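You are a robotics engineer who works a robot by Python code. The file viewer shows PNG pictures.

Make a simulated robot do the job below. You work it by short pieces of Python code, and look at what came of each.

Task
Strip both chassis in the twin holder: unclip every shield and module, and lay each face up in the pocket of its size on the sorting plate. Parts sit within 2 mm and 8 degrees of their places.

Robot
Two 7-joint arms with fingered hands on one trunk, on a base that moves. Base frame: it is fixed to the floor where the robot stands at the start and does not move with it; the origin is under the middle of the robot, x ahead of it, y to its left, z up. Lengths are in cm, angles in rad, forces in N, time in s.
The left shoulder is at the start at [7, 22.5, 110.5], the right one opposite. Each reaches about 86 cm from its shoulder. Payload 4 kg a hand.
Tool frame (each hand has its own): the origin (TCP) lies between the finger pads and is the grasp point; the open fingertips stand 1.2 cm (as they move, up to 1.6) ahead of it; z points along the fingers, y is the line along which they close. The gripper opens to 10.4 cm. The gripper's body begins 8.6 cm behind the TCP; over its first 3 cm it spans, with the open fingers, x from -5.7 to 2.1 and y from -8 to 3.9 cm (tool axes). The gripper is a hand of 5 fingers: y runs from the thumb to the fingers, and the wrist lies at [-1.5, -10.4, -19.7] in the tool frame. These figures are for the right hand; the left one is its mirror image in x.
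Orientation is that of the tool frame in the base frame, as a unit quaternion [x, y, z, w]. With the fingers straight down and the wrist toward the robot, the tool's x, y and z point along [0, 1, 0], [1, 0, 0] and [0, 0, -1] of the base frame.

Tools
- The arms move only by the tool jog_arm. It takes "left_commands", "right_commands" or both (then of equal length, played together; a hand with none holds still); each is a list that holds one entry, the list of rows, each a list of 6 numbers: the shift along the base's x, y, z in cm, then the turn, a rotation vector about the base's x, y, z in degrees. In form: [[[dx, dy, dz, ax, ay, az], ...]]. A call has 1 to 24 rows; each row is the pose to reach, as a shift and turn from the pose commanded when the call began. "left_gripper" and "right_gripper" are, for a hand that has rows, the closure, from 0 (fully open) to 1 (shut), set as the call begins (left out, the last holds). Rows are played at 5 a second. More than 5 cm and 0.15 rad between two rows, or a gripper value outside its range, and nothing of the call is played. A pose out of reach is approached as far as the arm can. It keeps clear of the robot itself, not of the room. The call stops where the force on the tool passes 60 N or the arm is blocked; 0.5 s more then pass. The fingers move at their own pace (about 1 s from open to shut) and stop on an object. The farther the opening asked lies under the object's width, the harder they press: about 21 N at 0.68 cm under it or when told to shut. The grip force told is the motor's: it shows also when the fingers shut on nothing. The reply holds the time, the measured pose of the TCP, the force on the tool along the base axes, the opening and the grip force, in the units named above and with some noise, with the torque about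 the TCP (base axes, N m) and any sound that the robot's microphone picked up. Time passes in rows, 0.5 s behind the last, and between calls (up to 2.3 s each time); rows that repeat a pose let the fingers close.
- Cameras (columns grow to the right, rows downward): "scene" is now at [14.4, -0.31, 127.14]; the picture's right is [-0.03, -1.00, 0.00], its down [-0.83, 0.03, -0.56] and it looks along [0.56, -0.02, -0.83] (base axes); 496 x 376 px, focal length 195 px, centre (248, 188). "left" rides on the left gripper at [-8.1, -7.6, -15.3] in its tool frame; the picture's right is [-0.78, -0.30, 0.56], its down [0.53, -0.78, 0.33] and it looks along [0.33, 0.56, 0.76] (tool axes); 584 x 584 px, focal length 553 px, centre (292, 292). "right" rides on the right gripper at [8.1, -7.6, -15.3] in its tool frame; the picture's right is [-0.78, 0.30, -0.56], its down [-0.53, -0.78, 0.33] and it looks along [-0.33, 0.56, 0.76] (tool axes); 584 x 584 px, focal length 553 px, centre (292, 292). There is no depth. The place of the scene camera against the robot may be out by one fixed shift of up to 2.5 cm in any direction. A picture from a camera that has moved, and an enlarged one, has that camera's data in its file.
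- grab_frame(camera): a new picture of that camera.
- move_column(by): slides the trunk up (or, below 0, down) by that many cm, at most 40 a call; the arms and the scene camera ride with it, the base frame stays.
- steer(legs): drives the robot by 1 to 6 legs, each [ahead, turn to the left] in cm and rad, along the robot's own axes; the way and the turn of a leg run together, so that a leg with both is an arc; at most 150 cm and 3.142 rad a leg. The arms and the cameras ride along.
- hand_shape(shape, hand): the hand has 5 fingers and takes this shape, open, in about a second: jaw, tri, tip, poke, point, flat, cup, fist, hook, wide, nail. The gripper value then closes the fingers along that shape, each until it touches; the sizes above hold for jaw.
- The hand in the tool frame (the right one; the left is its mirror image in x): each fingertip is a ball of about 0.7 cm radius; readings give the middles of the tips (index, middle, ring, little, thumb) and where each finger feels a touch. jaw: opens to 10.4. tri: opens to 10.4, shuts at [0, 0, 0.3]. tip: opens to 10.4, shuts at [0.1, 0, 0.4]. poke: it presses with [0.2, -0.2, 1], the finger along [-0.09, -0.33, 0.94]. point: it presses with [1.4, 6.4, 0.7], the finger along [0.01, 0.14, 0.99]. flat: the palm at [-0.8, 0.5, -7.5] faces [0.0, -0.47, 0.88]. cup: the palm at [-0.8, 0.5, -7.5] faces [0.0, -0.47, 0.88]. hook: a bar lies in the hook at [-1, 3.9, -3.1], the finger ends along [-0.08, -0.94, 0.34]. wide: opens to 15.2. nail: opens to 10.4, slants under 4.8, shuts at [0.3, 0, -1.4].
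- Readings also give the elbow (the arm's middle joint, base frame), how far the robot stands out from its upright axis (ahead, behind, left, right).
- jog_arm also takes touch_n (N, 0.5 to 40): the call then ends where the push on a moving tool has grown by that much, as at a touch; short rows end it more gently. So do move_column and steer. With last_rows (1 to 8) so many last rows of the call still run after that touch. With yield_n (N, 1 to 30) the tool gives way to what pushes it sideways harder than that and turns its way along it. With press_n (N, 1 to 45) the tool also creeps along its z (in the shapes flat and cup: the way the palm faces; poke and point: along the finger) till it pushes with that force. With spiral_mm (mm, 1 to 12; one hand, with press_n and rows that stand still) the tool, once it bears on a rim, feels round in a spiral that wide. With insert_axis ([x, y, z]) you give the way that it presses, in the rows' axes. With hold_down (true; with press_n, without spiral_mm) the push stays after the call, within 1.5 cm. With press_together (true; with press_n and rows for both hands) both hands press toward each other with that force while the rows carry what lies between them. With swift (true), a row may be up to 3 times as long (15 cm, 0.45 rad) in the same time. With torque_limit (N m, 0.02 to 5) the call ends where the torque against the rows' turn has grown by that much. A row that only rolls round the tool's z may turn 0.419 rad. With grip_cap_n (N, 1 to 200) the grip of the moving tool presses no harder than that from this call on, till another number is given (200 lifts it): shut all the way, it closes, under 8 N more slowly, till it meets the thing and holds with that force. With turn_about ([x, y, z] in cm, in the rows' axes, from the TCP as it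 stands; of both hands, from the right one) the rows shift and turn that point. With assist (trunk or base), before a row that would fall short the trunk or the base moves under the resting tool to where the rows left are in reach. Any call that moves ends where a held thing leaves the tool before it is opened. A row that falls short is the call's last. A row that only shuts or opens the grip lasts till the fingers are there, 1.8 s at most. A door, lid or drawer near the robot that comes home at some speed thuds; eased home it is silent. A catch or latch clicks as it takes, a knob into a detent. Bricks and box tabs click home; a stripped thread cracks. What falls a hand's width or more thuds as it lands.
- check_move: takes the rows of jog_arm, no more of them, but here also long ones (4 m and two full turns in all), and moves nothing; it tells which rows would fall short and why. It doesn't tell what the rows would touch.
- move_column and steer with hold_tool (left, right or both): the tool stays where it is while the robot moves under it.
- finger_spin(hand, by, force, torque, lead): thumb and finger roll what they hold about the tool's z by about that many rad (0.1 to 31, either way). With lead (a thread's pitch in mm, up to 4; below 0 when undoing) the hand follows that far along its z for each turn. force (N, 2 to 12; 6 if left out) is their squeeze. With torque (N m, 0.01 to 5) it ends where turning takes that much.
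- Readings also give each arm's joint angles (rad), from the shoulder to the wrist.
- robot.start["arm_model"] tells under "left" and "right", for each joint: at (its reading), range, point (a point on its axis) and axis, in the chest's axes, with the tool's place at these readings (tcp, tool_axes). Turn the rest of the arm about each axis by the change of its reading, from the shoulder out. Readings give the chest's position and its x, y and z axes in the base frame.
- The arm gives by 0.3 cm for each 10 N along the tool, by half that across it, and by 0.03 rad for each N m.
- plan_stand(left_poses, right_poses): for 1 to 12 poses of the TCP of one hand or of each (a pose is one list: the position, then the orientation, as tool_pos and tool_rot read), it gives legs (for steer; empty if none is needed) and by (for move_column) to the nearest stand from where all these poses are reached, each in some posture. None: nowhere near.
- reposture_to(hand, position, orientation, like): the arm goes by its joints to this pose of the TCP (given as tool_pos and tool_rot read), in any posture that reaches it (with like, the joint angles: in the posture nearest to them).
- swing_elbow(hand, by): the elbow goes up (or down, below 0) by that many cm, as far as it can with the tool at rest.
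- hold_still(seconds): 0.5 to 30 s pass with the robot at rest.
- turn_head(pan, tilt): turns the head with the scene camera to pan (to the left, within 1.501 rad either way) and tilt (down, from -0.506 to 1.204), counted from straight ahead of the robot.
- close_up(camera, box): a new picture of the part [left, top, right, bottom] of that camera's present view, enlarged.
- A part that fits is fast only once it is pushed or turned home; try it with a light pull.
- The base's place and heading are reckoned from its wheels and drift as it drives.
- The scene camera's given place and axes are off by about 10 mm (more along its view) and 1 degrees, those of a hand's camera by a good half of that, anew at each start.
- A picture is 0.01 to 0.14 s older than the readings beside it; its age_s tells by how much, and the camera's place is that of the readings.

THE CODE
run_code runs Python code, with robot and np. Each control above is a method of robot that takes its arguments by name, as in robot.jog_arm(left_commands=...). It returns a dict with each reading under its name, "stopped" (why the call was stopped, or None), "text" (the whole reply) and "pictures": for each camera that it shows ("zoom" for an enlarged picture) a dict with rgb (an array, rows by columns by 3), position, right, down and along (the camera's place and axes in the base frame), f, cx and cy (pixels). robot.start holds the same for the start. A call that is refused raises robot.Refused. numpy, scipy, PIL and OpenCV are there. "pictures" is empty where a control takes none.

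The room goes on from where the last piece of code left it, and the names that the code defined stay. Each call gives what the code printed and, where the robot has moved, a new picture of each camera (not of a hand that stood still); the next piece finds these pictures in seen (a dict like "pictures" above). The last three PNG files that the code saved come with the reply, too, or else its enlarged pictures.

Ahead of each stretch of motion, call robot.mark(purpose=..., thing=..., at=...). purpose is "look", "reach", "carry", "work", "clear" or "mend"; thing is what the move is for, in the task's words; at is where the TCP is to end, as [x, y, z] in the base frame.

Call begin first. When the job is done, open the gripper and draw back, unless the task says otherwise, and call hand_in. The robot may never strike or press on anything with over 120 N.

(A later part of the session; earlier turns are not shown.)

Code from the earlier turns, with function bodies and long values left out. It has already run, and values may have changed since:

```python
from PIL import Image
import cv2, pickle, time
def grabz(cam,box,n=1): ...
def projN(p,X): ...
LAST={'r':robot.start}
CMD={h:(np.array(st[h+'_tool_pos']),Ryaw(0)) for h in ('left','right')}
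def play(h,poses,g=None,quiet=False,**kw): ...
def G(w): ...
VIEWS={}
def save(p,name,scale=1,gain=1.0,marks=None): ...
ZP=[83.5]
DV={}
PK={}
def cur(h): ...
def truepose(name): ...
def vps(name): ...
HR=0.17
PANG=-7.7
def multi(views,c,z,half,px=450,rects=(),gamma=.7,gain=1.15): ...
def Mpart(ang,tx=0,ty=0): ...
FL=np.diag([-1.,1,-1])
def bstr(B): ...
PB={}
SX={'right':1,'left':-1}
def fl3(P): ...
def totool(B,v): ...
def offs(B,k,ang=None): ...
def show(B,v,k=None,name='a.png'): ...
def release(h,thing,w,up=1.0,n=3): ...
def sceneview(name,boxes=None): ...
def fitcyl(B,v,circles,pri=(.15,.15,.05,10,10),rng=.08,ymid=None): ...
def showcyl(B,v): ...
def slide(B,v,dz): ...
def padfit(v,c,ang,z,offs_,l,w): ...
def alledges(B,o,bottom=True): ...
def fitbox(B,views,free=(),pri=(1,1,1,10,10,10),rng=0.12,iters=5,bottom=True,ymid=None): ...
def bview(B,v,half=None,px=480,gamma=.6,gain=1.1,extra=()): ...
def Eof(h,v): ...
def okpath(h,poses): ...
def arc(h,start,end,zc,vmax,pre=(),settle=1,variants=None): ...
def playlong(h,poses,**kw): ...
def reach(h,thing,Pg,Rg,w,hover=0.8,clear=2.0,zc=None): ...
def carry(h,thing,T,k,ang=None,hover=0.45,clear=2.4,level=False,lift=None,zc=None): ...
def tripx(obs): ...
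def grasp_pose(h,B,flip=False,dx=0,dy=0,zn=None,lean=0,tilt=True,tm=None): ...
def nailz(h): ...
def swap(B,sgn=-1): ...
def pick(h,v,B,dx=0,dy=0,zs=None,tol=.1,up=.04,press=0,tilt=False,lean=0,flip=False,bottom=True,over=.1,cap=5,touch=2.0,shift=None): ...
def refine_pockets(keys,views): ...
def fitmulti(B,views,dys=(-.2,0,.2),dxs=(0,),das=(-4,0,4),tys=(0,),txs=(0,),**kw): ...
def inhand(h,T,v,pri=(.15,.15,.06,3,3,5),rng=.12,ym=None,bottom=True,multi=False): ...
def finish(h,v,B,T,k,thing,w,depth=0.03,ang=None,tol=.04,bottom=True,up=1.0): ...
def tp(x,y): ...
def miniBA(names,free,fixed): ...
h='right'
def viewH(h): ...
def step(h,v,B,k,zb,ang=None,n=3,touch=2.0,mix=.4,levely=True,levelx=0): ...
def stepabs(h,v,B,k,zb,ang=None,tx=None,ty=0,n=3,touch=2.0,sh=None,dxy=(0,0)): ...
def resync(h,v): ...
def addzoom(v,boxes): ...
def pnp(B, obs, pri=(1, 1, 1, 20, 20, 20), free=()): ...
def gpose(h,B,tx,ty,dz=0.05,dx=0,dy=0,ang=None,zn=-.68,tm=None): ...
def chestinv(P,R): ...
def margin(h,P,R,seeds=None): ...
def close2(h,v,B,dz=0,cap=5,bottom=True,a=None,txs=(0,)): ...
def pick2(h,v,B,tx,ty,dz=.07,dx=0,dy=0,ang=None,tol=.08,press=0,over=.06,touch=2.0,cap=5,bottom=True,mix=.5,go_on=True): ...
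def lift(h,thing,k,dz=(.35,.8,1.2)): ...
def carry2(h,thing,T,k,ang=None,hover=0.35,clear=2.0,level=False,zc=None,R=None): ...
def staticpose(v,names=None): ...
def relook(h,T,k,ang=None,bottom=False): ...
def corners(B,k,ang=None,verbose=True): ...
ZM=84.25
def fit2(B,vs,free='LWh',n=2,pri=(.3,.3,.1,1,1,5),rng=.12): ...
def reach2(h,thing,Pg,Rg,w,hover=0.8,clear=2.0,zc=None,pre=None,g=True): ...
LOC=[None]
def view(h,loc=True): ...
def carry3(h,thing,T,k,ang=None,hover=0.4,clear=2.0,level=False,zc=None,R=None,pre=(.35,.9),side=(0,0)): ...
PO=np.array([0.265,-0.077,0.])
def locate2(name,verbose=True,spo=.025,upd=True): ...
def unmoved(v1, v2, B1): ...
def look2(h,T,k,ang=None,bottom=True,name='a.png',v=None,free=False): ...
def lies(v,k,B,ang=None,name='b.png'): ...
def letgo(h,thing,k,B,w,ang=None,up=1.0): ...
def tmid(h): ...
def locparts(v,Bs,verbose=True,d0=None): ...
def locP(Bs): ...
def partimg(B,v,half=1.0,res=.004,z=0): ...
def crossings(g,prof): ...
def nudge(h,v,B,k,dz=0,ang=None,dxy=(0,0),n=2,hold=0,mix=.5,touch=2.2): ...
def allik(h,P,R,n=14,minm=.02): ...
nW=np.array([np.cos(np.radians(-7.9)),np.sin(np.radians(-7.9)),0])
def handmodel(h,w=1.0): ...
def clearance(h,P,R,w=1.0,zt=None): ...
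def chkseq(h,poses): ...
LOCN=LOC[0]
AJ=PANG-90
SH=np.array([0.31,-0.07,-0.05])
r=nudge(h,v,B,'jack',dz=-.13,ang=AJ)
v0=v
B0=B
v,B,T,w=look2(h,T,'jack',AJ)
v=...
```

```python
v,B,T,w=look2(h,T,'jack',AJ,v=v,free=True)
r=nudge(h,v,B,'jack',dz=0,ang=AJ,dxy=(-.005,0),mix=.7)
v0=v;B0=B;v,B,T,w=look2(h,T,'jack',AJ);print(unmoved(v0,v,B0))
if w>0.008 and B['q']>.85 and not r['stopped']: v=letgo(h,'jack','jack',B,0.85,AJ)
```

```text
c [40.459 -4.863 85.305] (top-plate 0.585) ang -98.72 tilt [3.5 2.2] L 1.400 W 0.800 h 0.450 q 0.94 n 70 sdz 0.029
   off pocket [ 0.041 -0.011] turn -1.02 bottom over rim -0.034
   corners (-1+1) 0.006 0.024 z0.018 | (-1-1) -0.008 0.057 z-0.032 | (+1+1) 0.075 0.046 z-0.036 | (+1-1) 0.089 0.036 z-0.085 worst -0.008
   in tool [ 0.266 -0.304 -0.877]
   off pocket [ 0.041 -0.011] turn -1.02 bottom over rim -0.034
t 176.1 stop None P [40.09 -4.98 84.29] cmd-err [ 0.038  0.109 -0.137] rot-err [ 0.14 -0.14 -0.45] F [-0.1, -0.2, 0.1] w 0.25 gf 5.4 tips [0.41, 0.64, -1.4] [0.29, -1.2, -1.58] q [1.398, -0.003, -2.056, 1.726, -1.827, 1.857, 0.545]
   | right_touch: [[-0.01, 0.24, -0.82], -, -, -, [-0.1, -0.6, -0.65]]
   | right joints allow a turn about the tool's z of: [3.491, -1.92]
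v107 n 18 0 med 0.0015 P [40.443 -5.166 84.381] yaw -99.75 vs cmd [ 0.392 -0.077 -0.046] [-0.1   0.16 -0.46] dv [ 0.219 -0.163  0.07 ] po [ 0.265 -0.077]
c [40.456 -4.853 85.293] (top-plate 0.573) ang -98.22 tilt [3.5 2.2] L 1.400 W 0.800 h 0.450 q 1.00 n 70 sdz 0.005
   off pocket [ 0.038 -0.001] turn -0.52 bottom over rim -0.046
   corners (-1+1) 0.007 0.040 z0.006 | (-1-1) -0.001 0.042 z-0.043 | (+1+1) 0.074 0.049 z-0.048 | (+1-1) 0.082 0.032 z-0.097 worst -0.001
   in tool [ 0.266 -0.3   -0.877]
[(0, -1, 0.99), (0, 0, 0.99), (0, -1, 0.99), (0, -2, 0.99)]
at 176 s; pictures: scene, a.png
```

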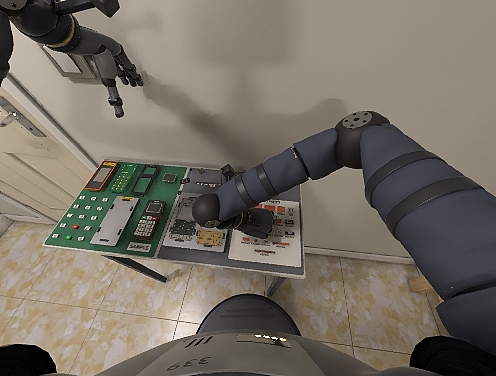

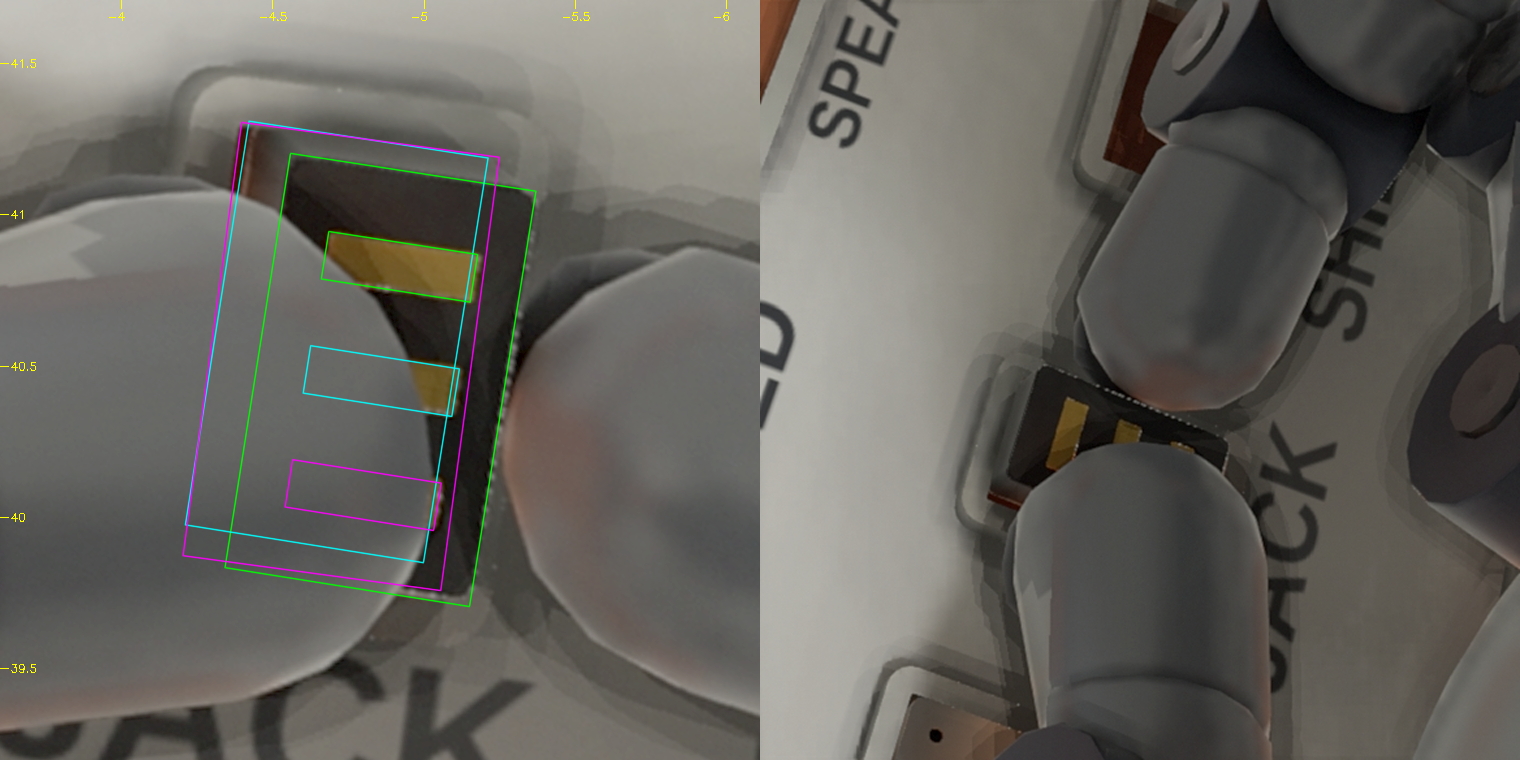

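```python
P,R=CMD[h];r=play(h,[(P+[-.045,.005,0],R)]*2,touch_n=2.5)
v0=v;B0=B;v,B,T,w=look2(h,T,'jack',AJ);print(unmoved(v0,v,B0))
if w>0.008 and B['q']>.85 and not r['stopped']: v=letgo(h,'jack','jack',B,0.85,AJ)
```

```text
t 176.7 stop None P [40.11 -4.97 84.39] cmd-err [ 0.103  0.114 -0.037] rot-err [ 0.01 -0.02 -0.36] F [0.1, 0.1, 0.4] w 0.25 gf 4.8 tips [0.41, 0.64, -1.4] [0.29, -1.2, -1.58] q [1.398, -0.005, -2.056, 1.728, -1.829, 1.857, 0.546]
   | right_touch: [[0.01, 0.28, -0.75], -, -, -, [-0.05, -0.59, -0.71]]
   | right joints allow a turn about the tool's z of: [3.491, -1.92]
v108 n 17 0 med 0.0012 P [40.373 -5.143 84.381] yaw -99.56 vs cmd [ 0.367 -0.059 -0.045] [-0.08  0.15 -0.27] dv [ 0.165 -0.093 -0.027] po [ 0.265 -0.077]
c [40.392 -4.829 85.294] (top-plate 0.573) ang -98.05 tilt [3.5 2.3] L 1.400 W 0.800 h 0.450 q 1.00 n 70 sdz 0.005
   off pocket [-0.026  0.022] turn -0.35 bottom over rim -0.045
   corners (-1+1) 0.071 0.057 z0.007 | (-1-1) 0.067 0.025 z-0.042 | (+1+1) 0.010 0.062 z-0.048 | (+1-1) 0.015 0.020 z-0.098 worst 0.010
   in tool [ 0.273 -0.302 -0.875]
[(-2, 1, 0.98), (-2, -1, 1.0), (0, 3, 0.98), (-2, 1, 1.0)]
t 178.5 stop None P [39.96 -5.06 85.28] cmd-err [-0.047  0.024 -0.147] rot-err [ 0.13  0.09 -0.34] F [0.3, -0.9, 0.4] w 0.9 gf 0.0 tips [0.3, 1.11, -1.28] [0.29, -1.2, -1.58] q [1.415, 0.002, -2.042, 1.749, -1.813, 1.871, 0.548]
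   | right joints allow a turn about the tool's z of: [3.491, -1.92]
v109 n 16 0 med 0.0023 P [40.386 -5.188 85.39 ] yaw -99.55 vs cmd [ 0.379 -0.103 -0.037] [-0.    0.16 -0.26] dv [ 0.279 -0.06  -0.019] po [ 0.265 -0.077]
   0.91 n 44 c [40.448 -4.868 85.171] (top-plate 0.451) ang -96.69 tilt [0.2 0.2] L 1.400 W 0.800 
   0.98 n 41 c [40.387 -4.859 85.255] (top-plate 0.534) ang -97.68 tilt [-11.4  -0.4] L 1.400 W 0.
   0.97 n 36 c [40.383 -4.911 85.266] (top-plate 0.546) ang -96.89 tilt [10.9 -0. ] L 1.400 W 0.80
   1.00 n 30 c [40.389 -4.829 85.256] (top-plate 0.536) ang -98.99 tilt [ 0.2 -7.1] L 1.400 W 0.80
   1.00 n 42 c [40.412 -4.804 85.255] (top-plate 0.535) ang -97.61 tilt [0.5 6.9] L 1.400 W 0.800 
lies: c [40.412 -4.804 85.255] (top-plate 0.535) ang -97.61 tilt [0.5 6.9] L 1.400 W 0.800 h 0.450 q 1.00 n 42 sdz 0.020
   corners (-1+1) 0.019 0.112 z0.006 | (-1-1) 0.021 -0.032 z-0.000 | (+1+1) 0.071 0.108 z-0.162 | (+1-1) 0.069 -0.028 z-0.169 worst -0.032
at 179 s; pictures: scene, right, a.png, b.png
```

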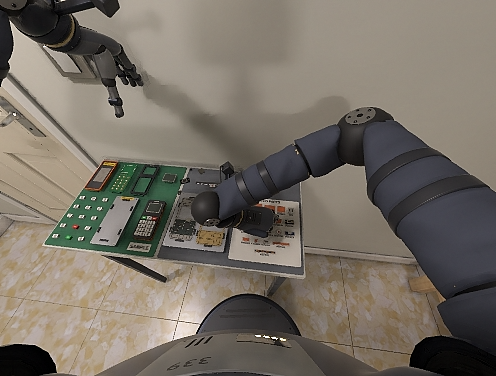

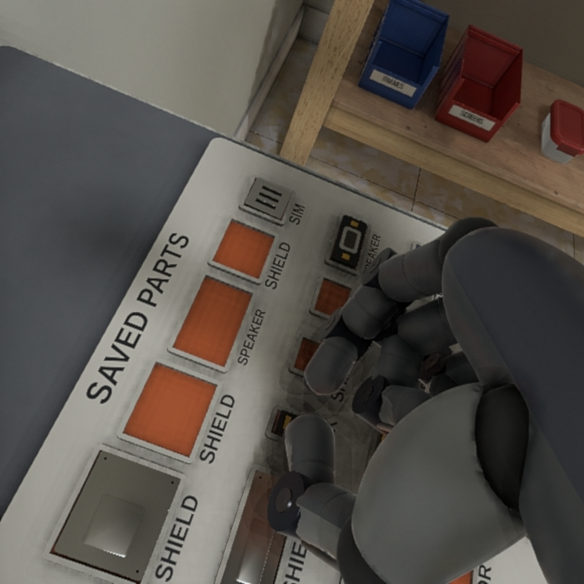

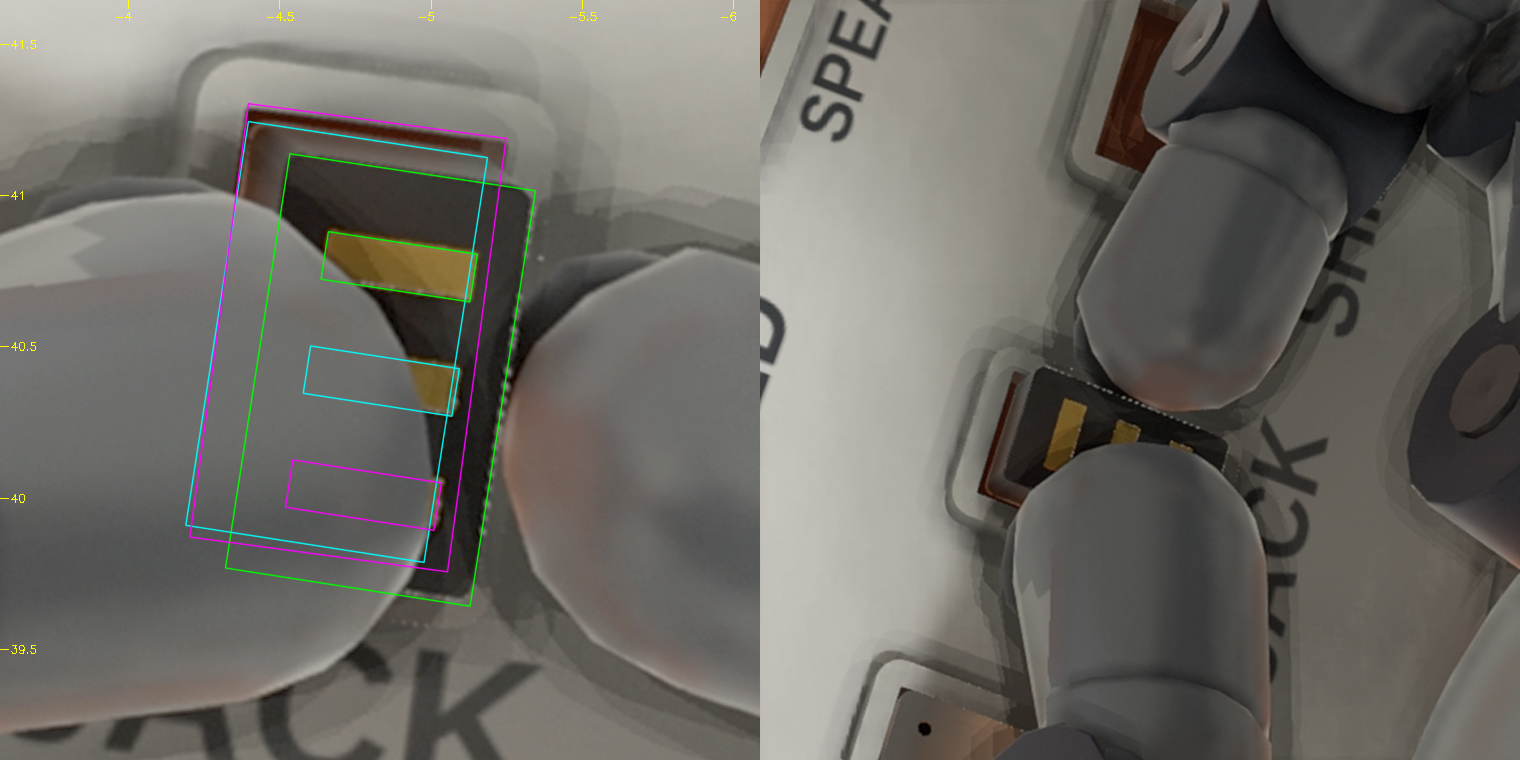

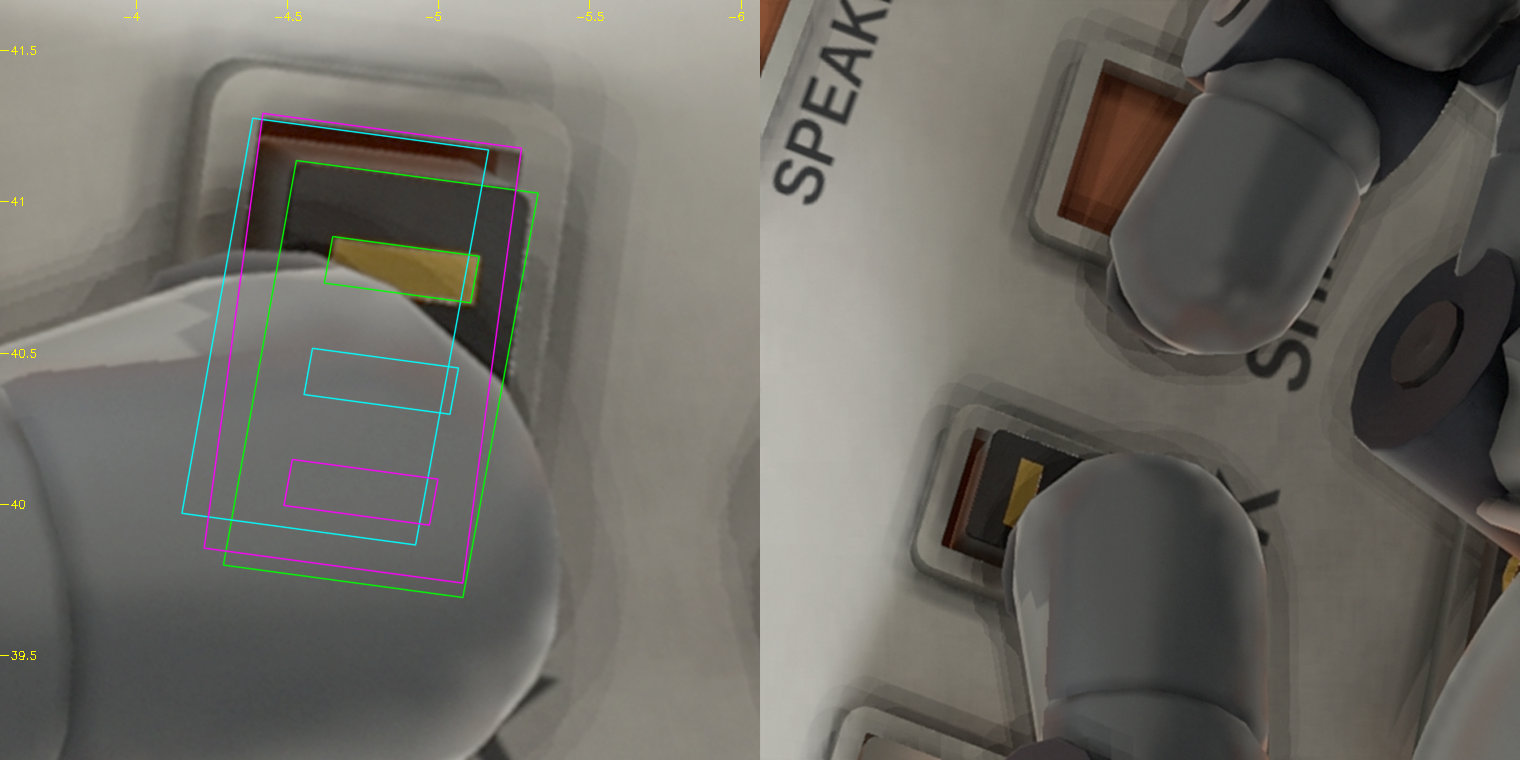

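```python
Bb=PB['shieldB']
for ang,aput,w,leans in ((74.9,PANG,2.5,(-15,-20,-25,-30)),(-105.1,PANG,2.5,(20,25,30))):
    for lean in leans:
        Pg,Rg=gpose('right',Bb,0,lean,dz=.08,ang=ang,tm=[0,-.08]);c=clearance('right',Pg,Rg,w)
        Jp=dict(Bb,c=np.r_[PK['shieldB'][0],ZP[0]+HR+.26]);Pp,Rp=gpose('right',Jp,0,lean,dz=.08,ang=aput,tm=[0,-.08])
        Pg_=Pg-SH;Pp=Pp-SH;P0,R0_=CMD[h]
        mid=(np.array([47,-2,87.]),Mpart(-15,0,0)@FL)
        seq=[(P0+[0,0,1.5],R0_),mid,(Pg_+[-3,0,2.5],Rg),(Pg_,Rg),(Pg_+[-1,0,2],Rg),(Pp+[0,0,2],Rp),(Pp,Rp)]
        print(ang,lean,[float(x) for x in c],'\n   pick',allik('right',Pg_,Rg,4),'\n  ',chkseq('right',seq))
vs=['v74','v89','v94','v96']
save(np.vstack([multi(vs,np.array([54.3,4.8]),ZM+.3,2.5,450),multi(['v60','v61','v89','v93'],np.array([53,10]),ZM+.5,3.5,450)]),'a.png')
```

```text
74.9 -15 [-0.11, 6.0, 1.95, 2.0] 
   pick [(0.24, array([ 1.64,  0.22, -2.33,  1.51, -2.15,  0.22, -2.66])), (0.72, array([ 0.77,  0.31, -1.03,  1.51,  0.84, -1.01, -0.47])), (0.6, array([ 1.42,  0.36, -1.97,  1.51,  1.1 , -0.46,  0.07]))] 
   every row is in reach
74.9 -20 [0.35, 6.0, 1.91, 2.0] 
   pick [(0.37, array([ 1.56,  0.28, -2.2 ,  1.56, -2.38,  0.37, -2.6 ])), (0.77, array([ 0.85,  0.37, -1.18,  1.56,  0.77, -0.92, -0.34])), (0.38, array([ 0.67,  0.28, -0.93,  1.56, -2.46,  1.05,  2.62]))] 
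   every row is in reach
74.9 -25 [0.83, 6.0, 1.85, 2.0] 
   pick [(0.32, array([ 1.47,  0.33, -2.09,  1.61, -2.55,  0.49, -2.61])), (0.28, array([ 0.62,  0.27, -0.91,  1.61, -2.58,  1.03,  2.61]))] 
   every row is in reach
74.9 -30 [1.33, 6.0, 1.77, 2.0] 
   pick [(0.18, array([ 1.38,  0.36, -1.99,  1.64, -2.68,  0.61, -2.64])), (0.67, array([ 0.58,  0.27, -0.91,  1.64,  0.45, -1.01, -0.53]))] 
   every row is in reach
-105.1 20 [-1.59, 19.0, 1.03, 4.0] 
   pick [(0.09, array([ 1.32, -0.31, -2.  ,  0.78, -1.89,  1.77, -0.02]))] 
   every row is in reach
-105.1 25 [-0.15, 19.0, 0.74, 5.0] 
   pick [(0.1, array([ 1.31, -0.3 , -2.01,  0.83, -1.95,  1.77,  0.07]))] 
   right hand would fall short: row 6, 7 (row 6: joint 3, 5 at its end (1 is at the shoulder); short by 0.8 cm and 0.105 rad; another posture of the arm reaches the last pose; with assist the robot looks for a place from which the rows are in reach)
-105.1 30 [1.3, 19.0, 0.31, 6.0] 
   pick [(0.1, array([ 1.3 , -0.31, -2.02,  0.87, -2.01,  1.78,  0.15]))] 
   right hand would fall short: row 6, 7 (row 6: joint 3, 5 at its end (1 is at the shoulder); short by 1.7 cm and 0.227 rad; another posture of the arm reaches the last pose; with assist the robot looks for a place from which the rows are in reach)
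at 179 s; pictures: scene, a.png
```

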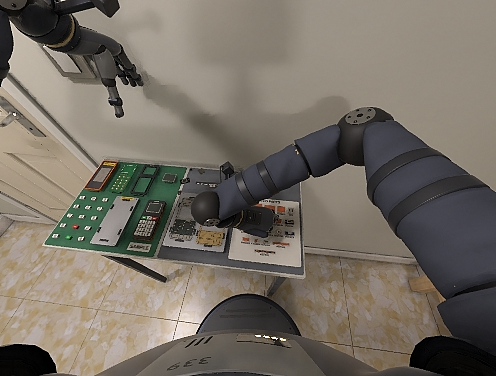

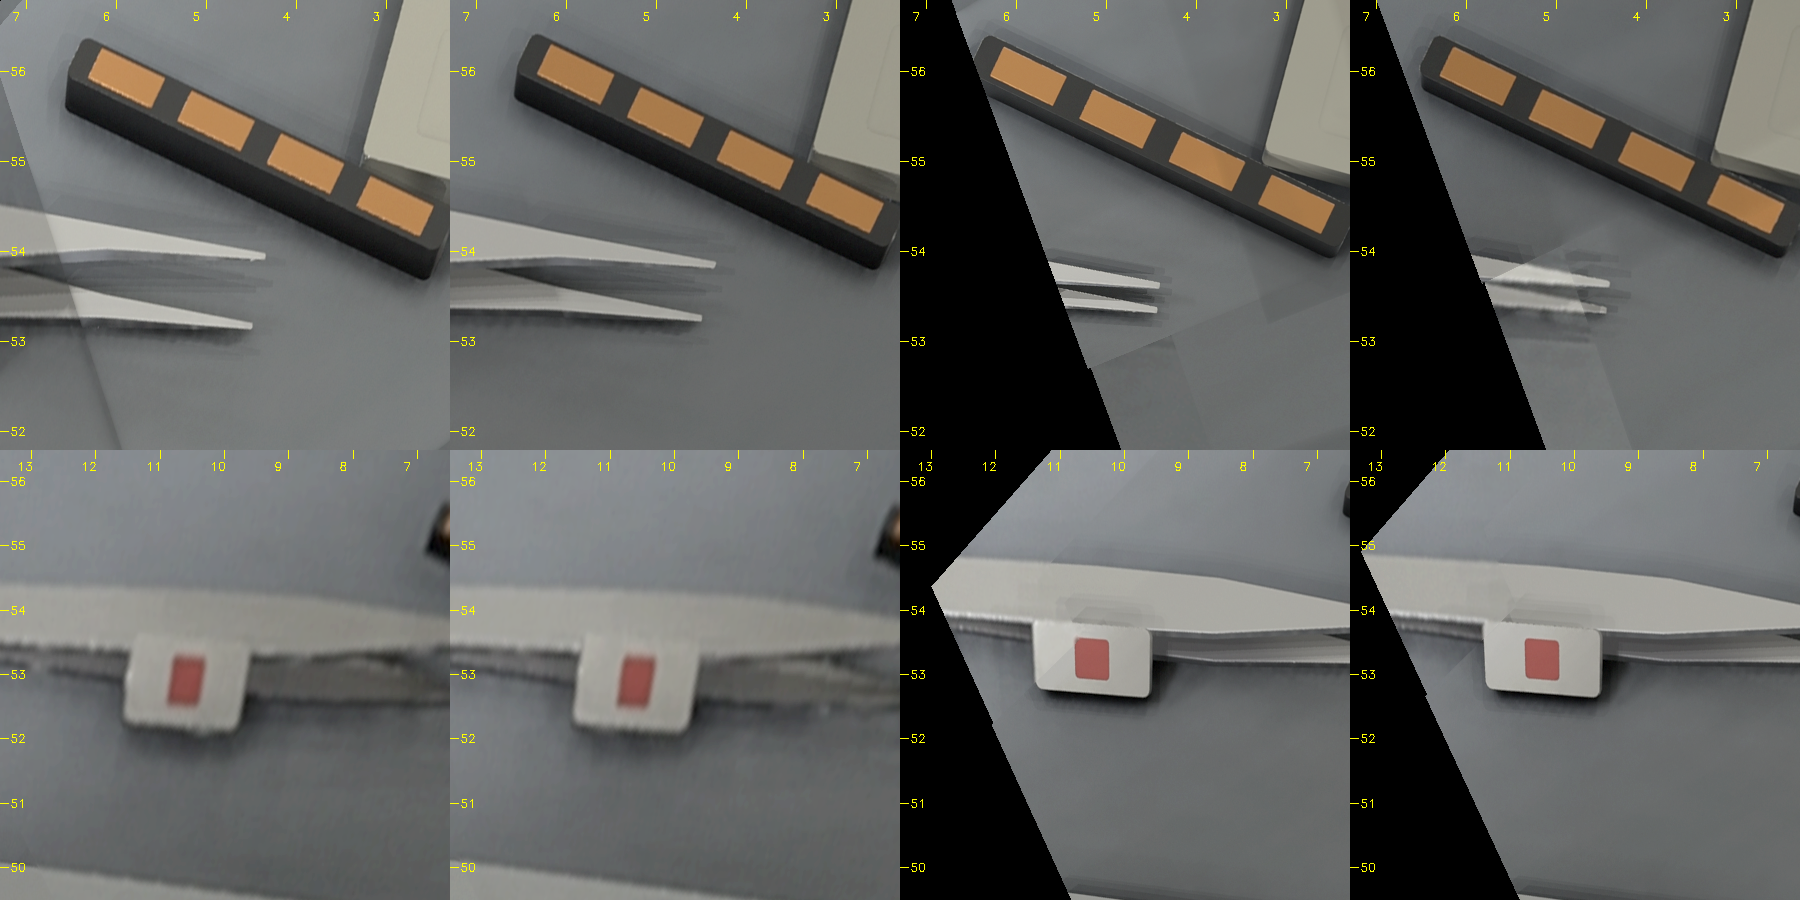

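```python
p=grabz('scene',[190,140,290,216],3);Pv,Rv=truepose(v)
VIEWS['sc1']={'h':'scene','ps':[p]};DV['sc1']=DV['sB'].copy();q=vps('sc1')[0]
S=handmodel('right',.9);X=Pv-PO+S[:,:3]@Rv.T
im=cv2.resize((255*(p['rgb']/255.)**.7).astype(np.uint8),None,fx=2.5,fy=2.5,interpolation=cv2.INTER_CUBIC)
for x,s in zip(X,S):
    u=projN(q,x)*2.5;rr=s[3]*q['f']*2.5/((x-q['position'])@q['along']);cv2.circle(im,(int(u[0]),int(u[1])),int(rr),(0,255,0),1)
Image.fromarray(im).save('a.png')
p2=grabz('scene',[230,190,290,240],3);save(p2,'b.png',scale=2,gain=1.3)
```

```text
at 179 s; pictures: a.png, b.png
```

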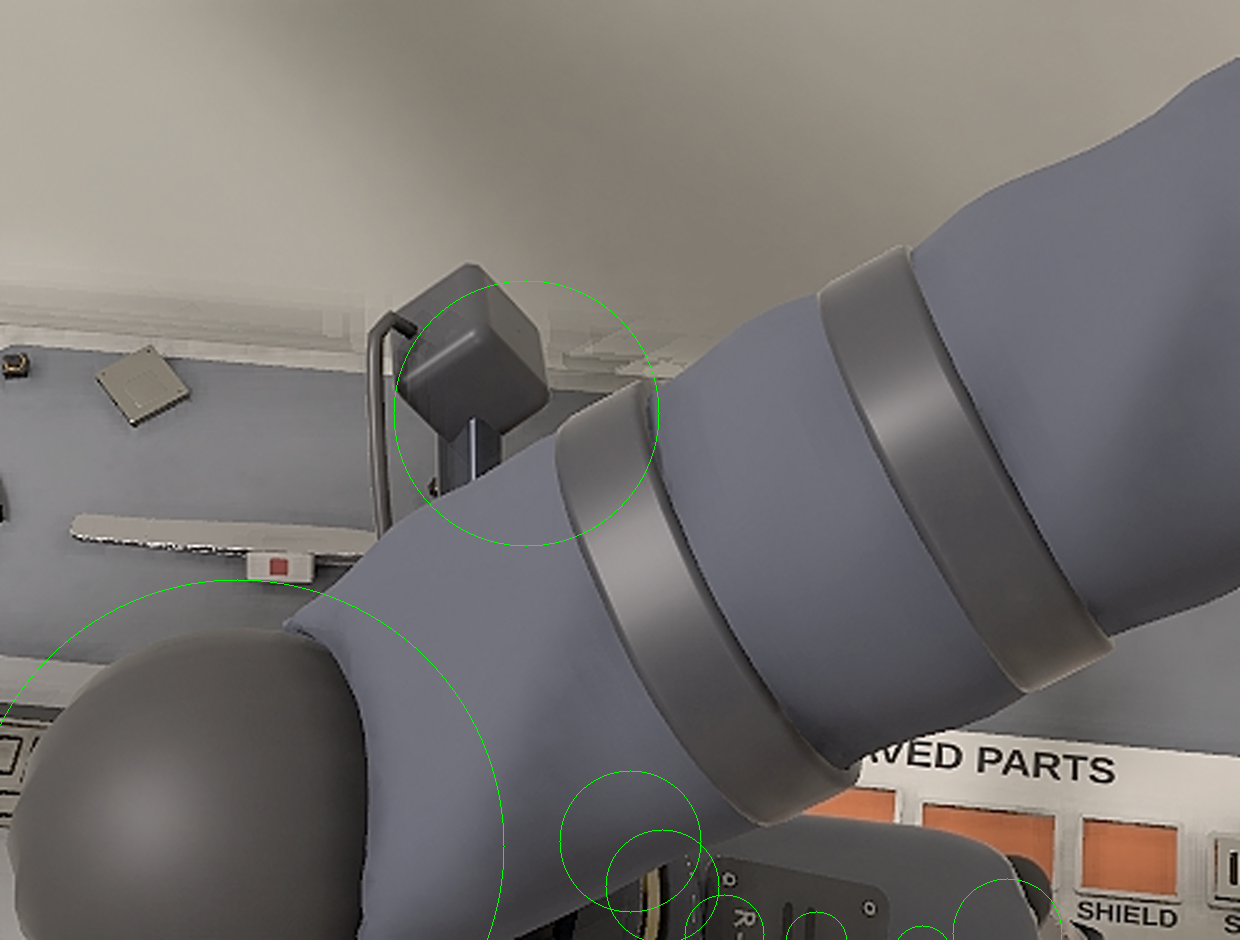

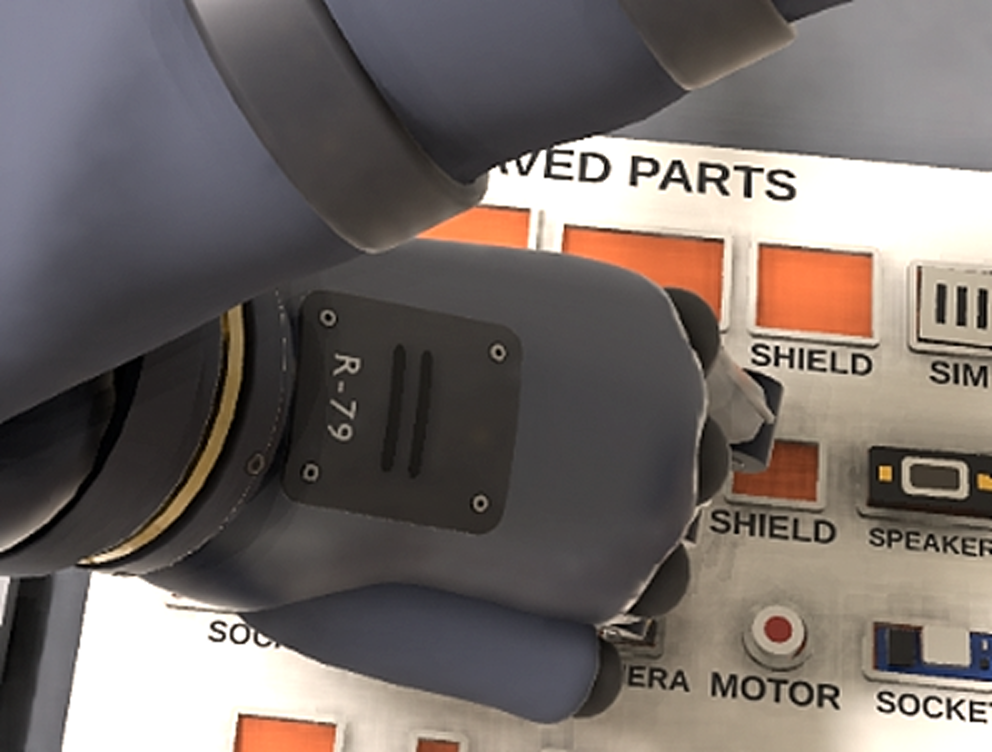

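```python
_hm=handmodel
def handmodel(h,w=1.0):
    S=_hm(h,w);S[19]=(8.46*SX[h],-8.2,-16.1,1.85);return S
Bb=PB['shieldB'];B=swap(swap(Bb));print(bstr(B))
Pg,Rg=gpose('right',B,0,23,dz=.05,ang=-100,tm=[-.05,-.06],zn=-.70);print(clearance('right',Pg,Rg,2.6));Pg=Pg-SH
robot.mark(purpose='reach',thing='shield by the wall',at=fl3(Pg))
H=Pg-1.0*nW+[0,0,1.3]
poses=arc(h,CMD[h],(H,Rg),CMD[h][0][2]+1.2,3.2);print(min(clearance(h,P+SH,R,2.6)[0] for P,R in poses),len(poses))
r=playlong(h,poses,g=G(2.55))
v=view(h,loc=False);locparts(v,[B]);print(tmid(h),LAST['r']['right_fingertips'])
ps=VIEWS[v]['ps'];save(np.hstack([ps[2]['rgb'],bview(B,v,px=584)]),'a.png',gain=1.4)
sceneview('sc2',[[235,205,275,235]]);save(VIEWS['sc2']['ps'][0],'b.png',scale=2)
```

```text
c [56.114  1.858 84.498] (top-plate -0.222) ang -105.13 tilt [ 0. -0.] L 2.600 W 2.200 h 0.253 q 0.96 n 495 sdz 0.003
(np.float64(0.58), 19, np.float64(0.86), 5)
1.58 9
t 180.5 stop None P [55.28  1.94 84.91] cmd-err [ 0.162 -0.011 -0.11 ] rot-err [-0.38  0.21 -0.15] F [0.0, 0.3, -0.4] w 2.46 gf 0.0 tips [0.26, 2.03, -1.33] [0.33, -2.04, -1.52] q [1.223, -0.213, -1.751, 0.972, -2.234, 1.915, -0.03]
   | right joints allow a turn about the tool's z of: [3.491, -2.094]
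v110 P [55.529  1.826 84.992] vs cmd [ 0.411 -0.125 -0.028] dv [ 0.184 -0.195  0.001] [(0.92, array([-0.   ,  0.001,  0.   ]))]
[ 0.045 -0.005] [[0.26, 2.03, -1.33], [-0.81, -0.35, -4.81], [-2.5, -0.75, -5.56], [-3.57, -0.8, -6.17], [0.33, -2.04, -1.52]]
at 180 s; pictures: scene, right, a.png, b.png
```

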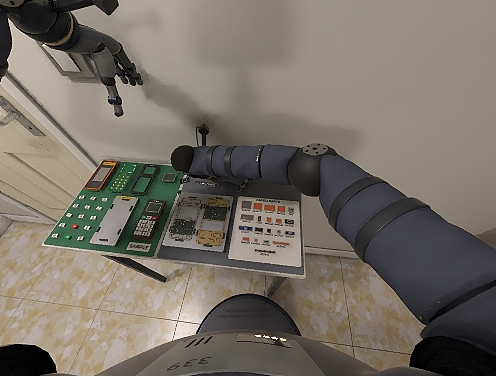

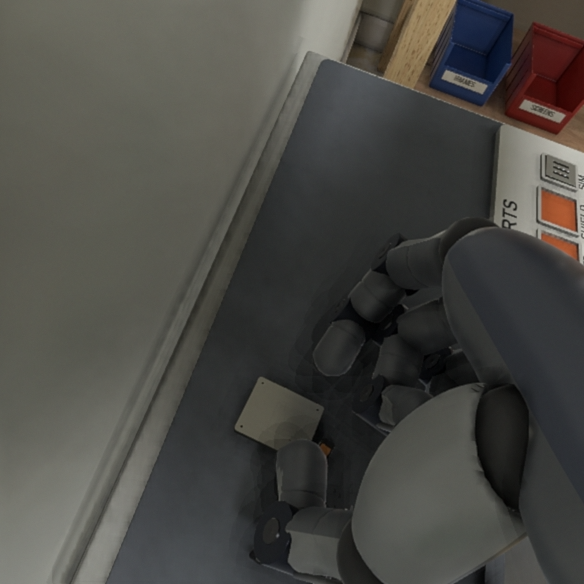

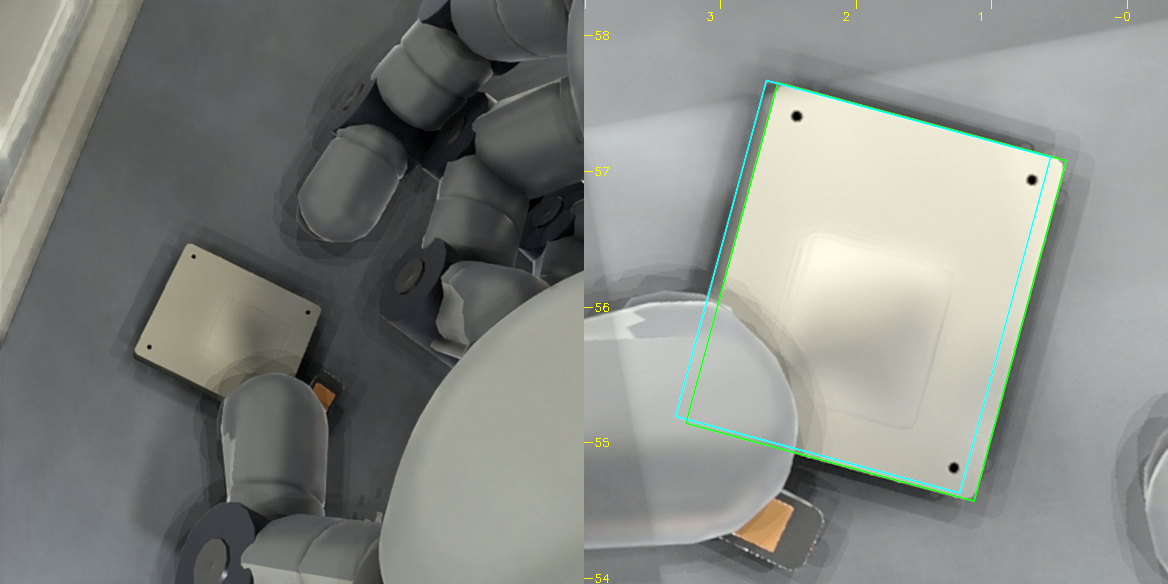

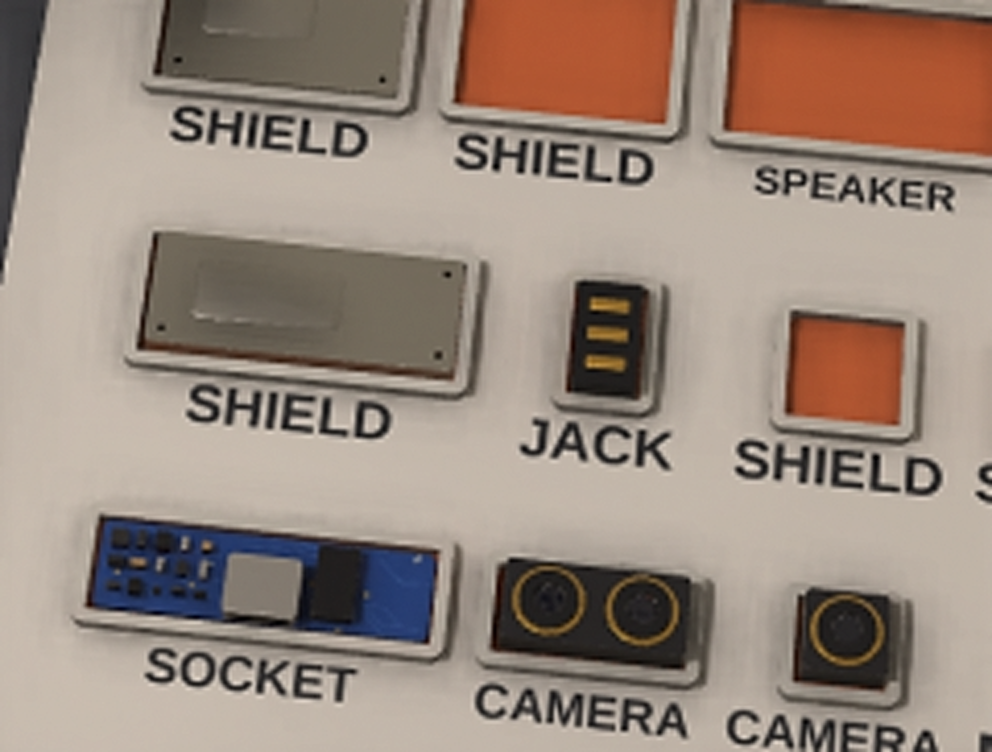

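```python
SH=np.array([0.36,-0.09,-0.04]);E=Eof(h,v);LOC[0]=locP([B])
Pgt,Rg=gpose('right',B,0,23,dz=.05,ang=-100,tm=[-.05,-.03],zn=-.70);Pg=Pgt-(.5*E+.5*SH)
P0=CMD[h][0]
poses=[(np.r_[P0[:2]+(Pg-P0)[:2]*f,z],Rg) for f,z in ((.4,P0[2]-.1),(.8,P0[2]-.35),(1,Pg[2]+.55),(1,Pg[2]+.25),(1,Pg[2]+.08),(1,Pg[2]-.03))]
r=play(h,poses,touch_n=2.2)
if r['stopped']:CMD[h]=(np.r_[Pg[:2],cur(h)[0][2]+.04],Rg)
v=view(h);Pv,Rv=truepose(v);print('vs goal',Pv-Pgt,totool(B,v)['c'])
ps=VIEWS[v]['ps'];save(np.hstack([ps[2]['rgb'],ps[1]['rgb'],bview(B,v,px=584)]),'a.png',gain=1.4)
```

```text
t 182.0 stop None P [56.    1.99 83.55] cmd-err [-0.039  0.11  -0.124] rot-err [-0.29  0.2  -0.02] F [-0.1, 0.0, 2.0] w 2.47 gf 0.1 tips [0.26, 2.03, -1.33] [0.33, -2.04, -1.52] q [1.206, -0.236, -1.77, 0.894, -2.246, 1.866, -0.061]
   | right_touch: [[-0.24, 1.52, -0.73], -, -, -, [-0.18, -2.34, -0.66]]
   | right joints allow a turn about the tool's z of: [3.491, -2.094]
v111 P [56.396  1.75  83.63 ] vs cmd [ 0.358 -0.13  -0.044] dv [ 0.336 -0.128  0.013] [(0.97, array([-0.,  0.,  0.]))]
vs goal [-0.028 -0.023 -0.04 ] [ 0.064 -0.053 -0.915]
at 182 s; pictures: scene, right, a.png
```

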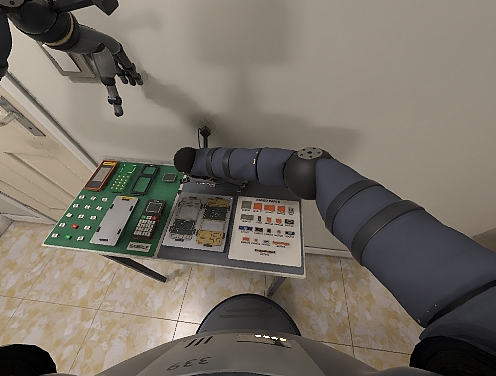

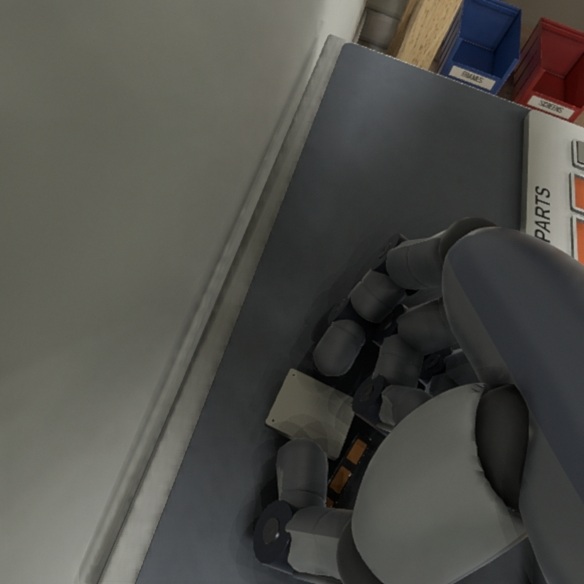

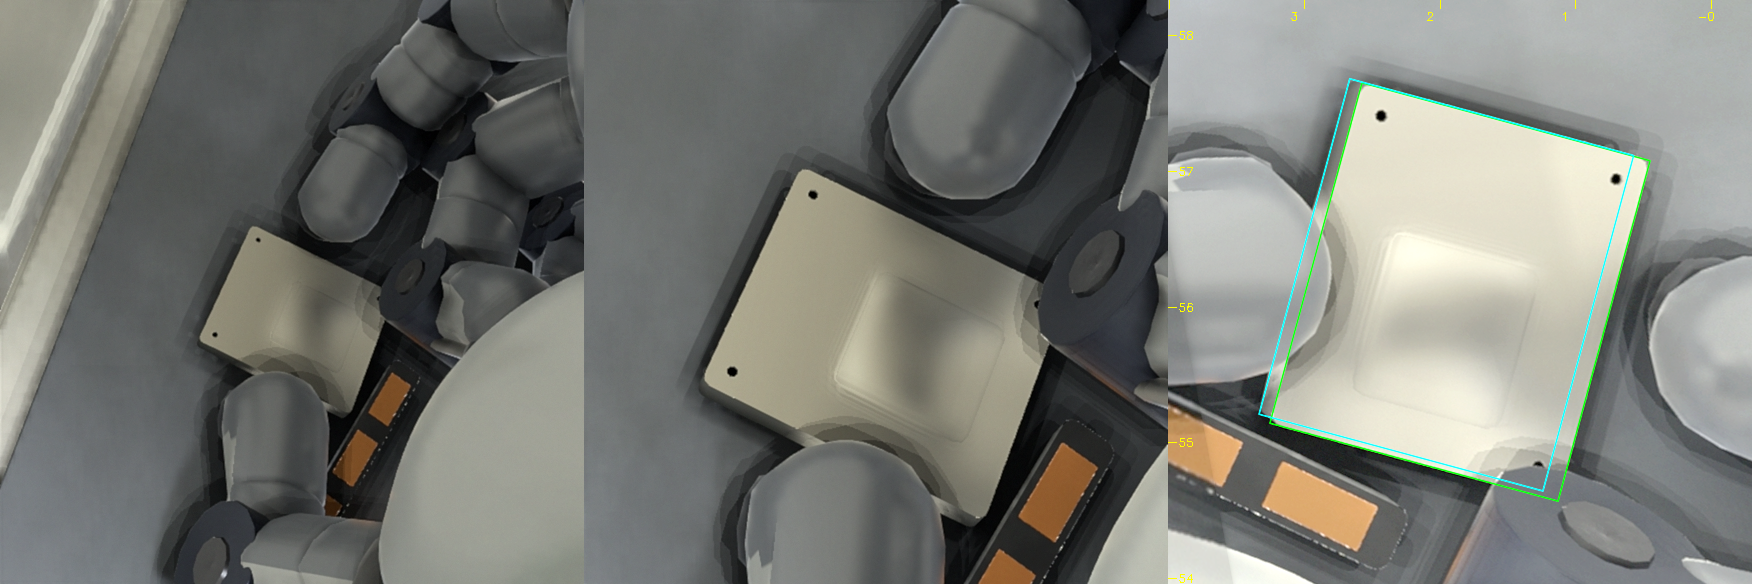

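```python
LOC[0]=LOCN
P,R=CMD[h];play(h,[(P+[0,0,.03],R)]*4,g=1.0,grip_cap_n=5)
v=view(h)
B=fitmulti(B,[v],dys=(-.15,0,.15),dxs=(-.1,.1),das=(0,4,8),pri=(.3,.3,.04,4,4,8),rng=.08);print(bstr(B));T=totool(B,v);print(T['c'])
ps=VIEWS[v]['ps'];save(np.hstack([ps[1]['rgb'],bview(B,v,px=584)]),'a.png',gain=1.4)
```

```text
t 183.4 stop None P [56.    2.01 83.57] cmd-err [-0.039  0.13  -0.134] rot-err [-0.29  0.2  -0.02] F [-0.5, 0.0, 2.3] w 1.61 gf 2.9 tips [0.36, 1.47, -1.31] [0.37, -1.73, -1.47] q [1.206, -0.237, -1.77, 0.892, -2.246, 1.866, -0.063]
   | left_mean force: [0.02, -0.05, 0.0]
   | right_mean force: [-0.11, -0.06, 1.15]
   | right_touch: [[-0.07, 0.95, -0.79], -, -, -, [-0.12, -1.23, -0.76]]
   | right joints allow a turn about the tool's z of: [3.491, -2.094]
c [56.079  1.864 84.51 ] (top-plate -0.210) ang -105.92 tilt [-6.4 -1. ] L 2.600 W 2.200 h 0.253 q 0.95 n 120 sdz 0.022
[ 0.057 -0.016 -0.901]
at 183 s; pictures: scene, right, a.png
```

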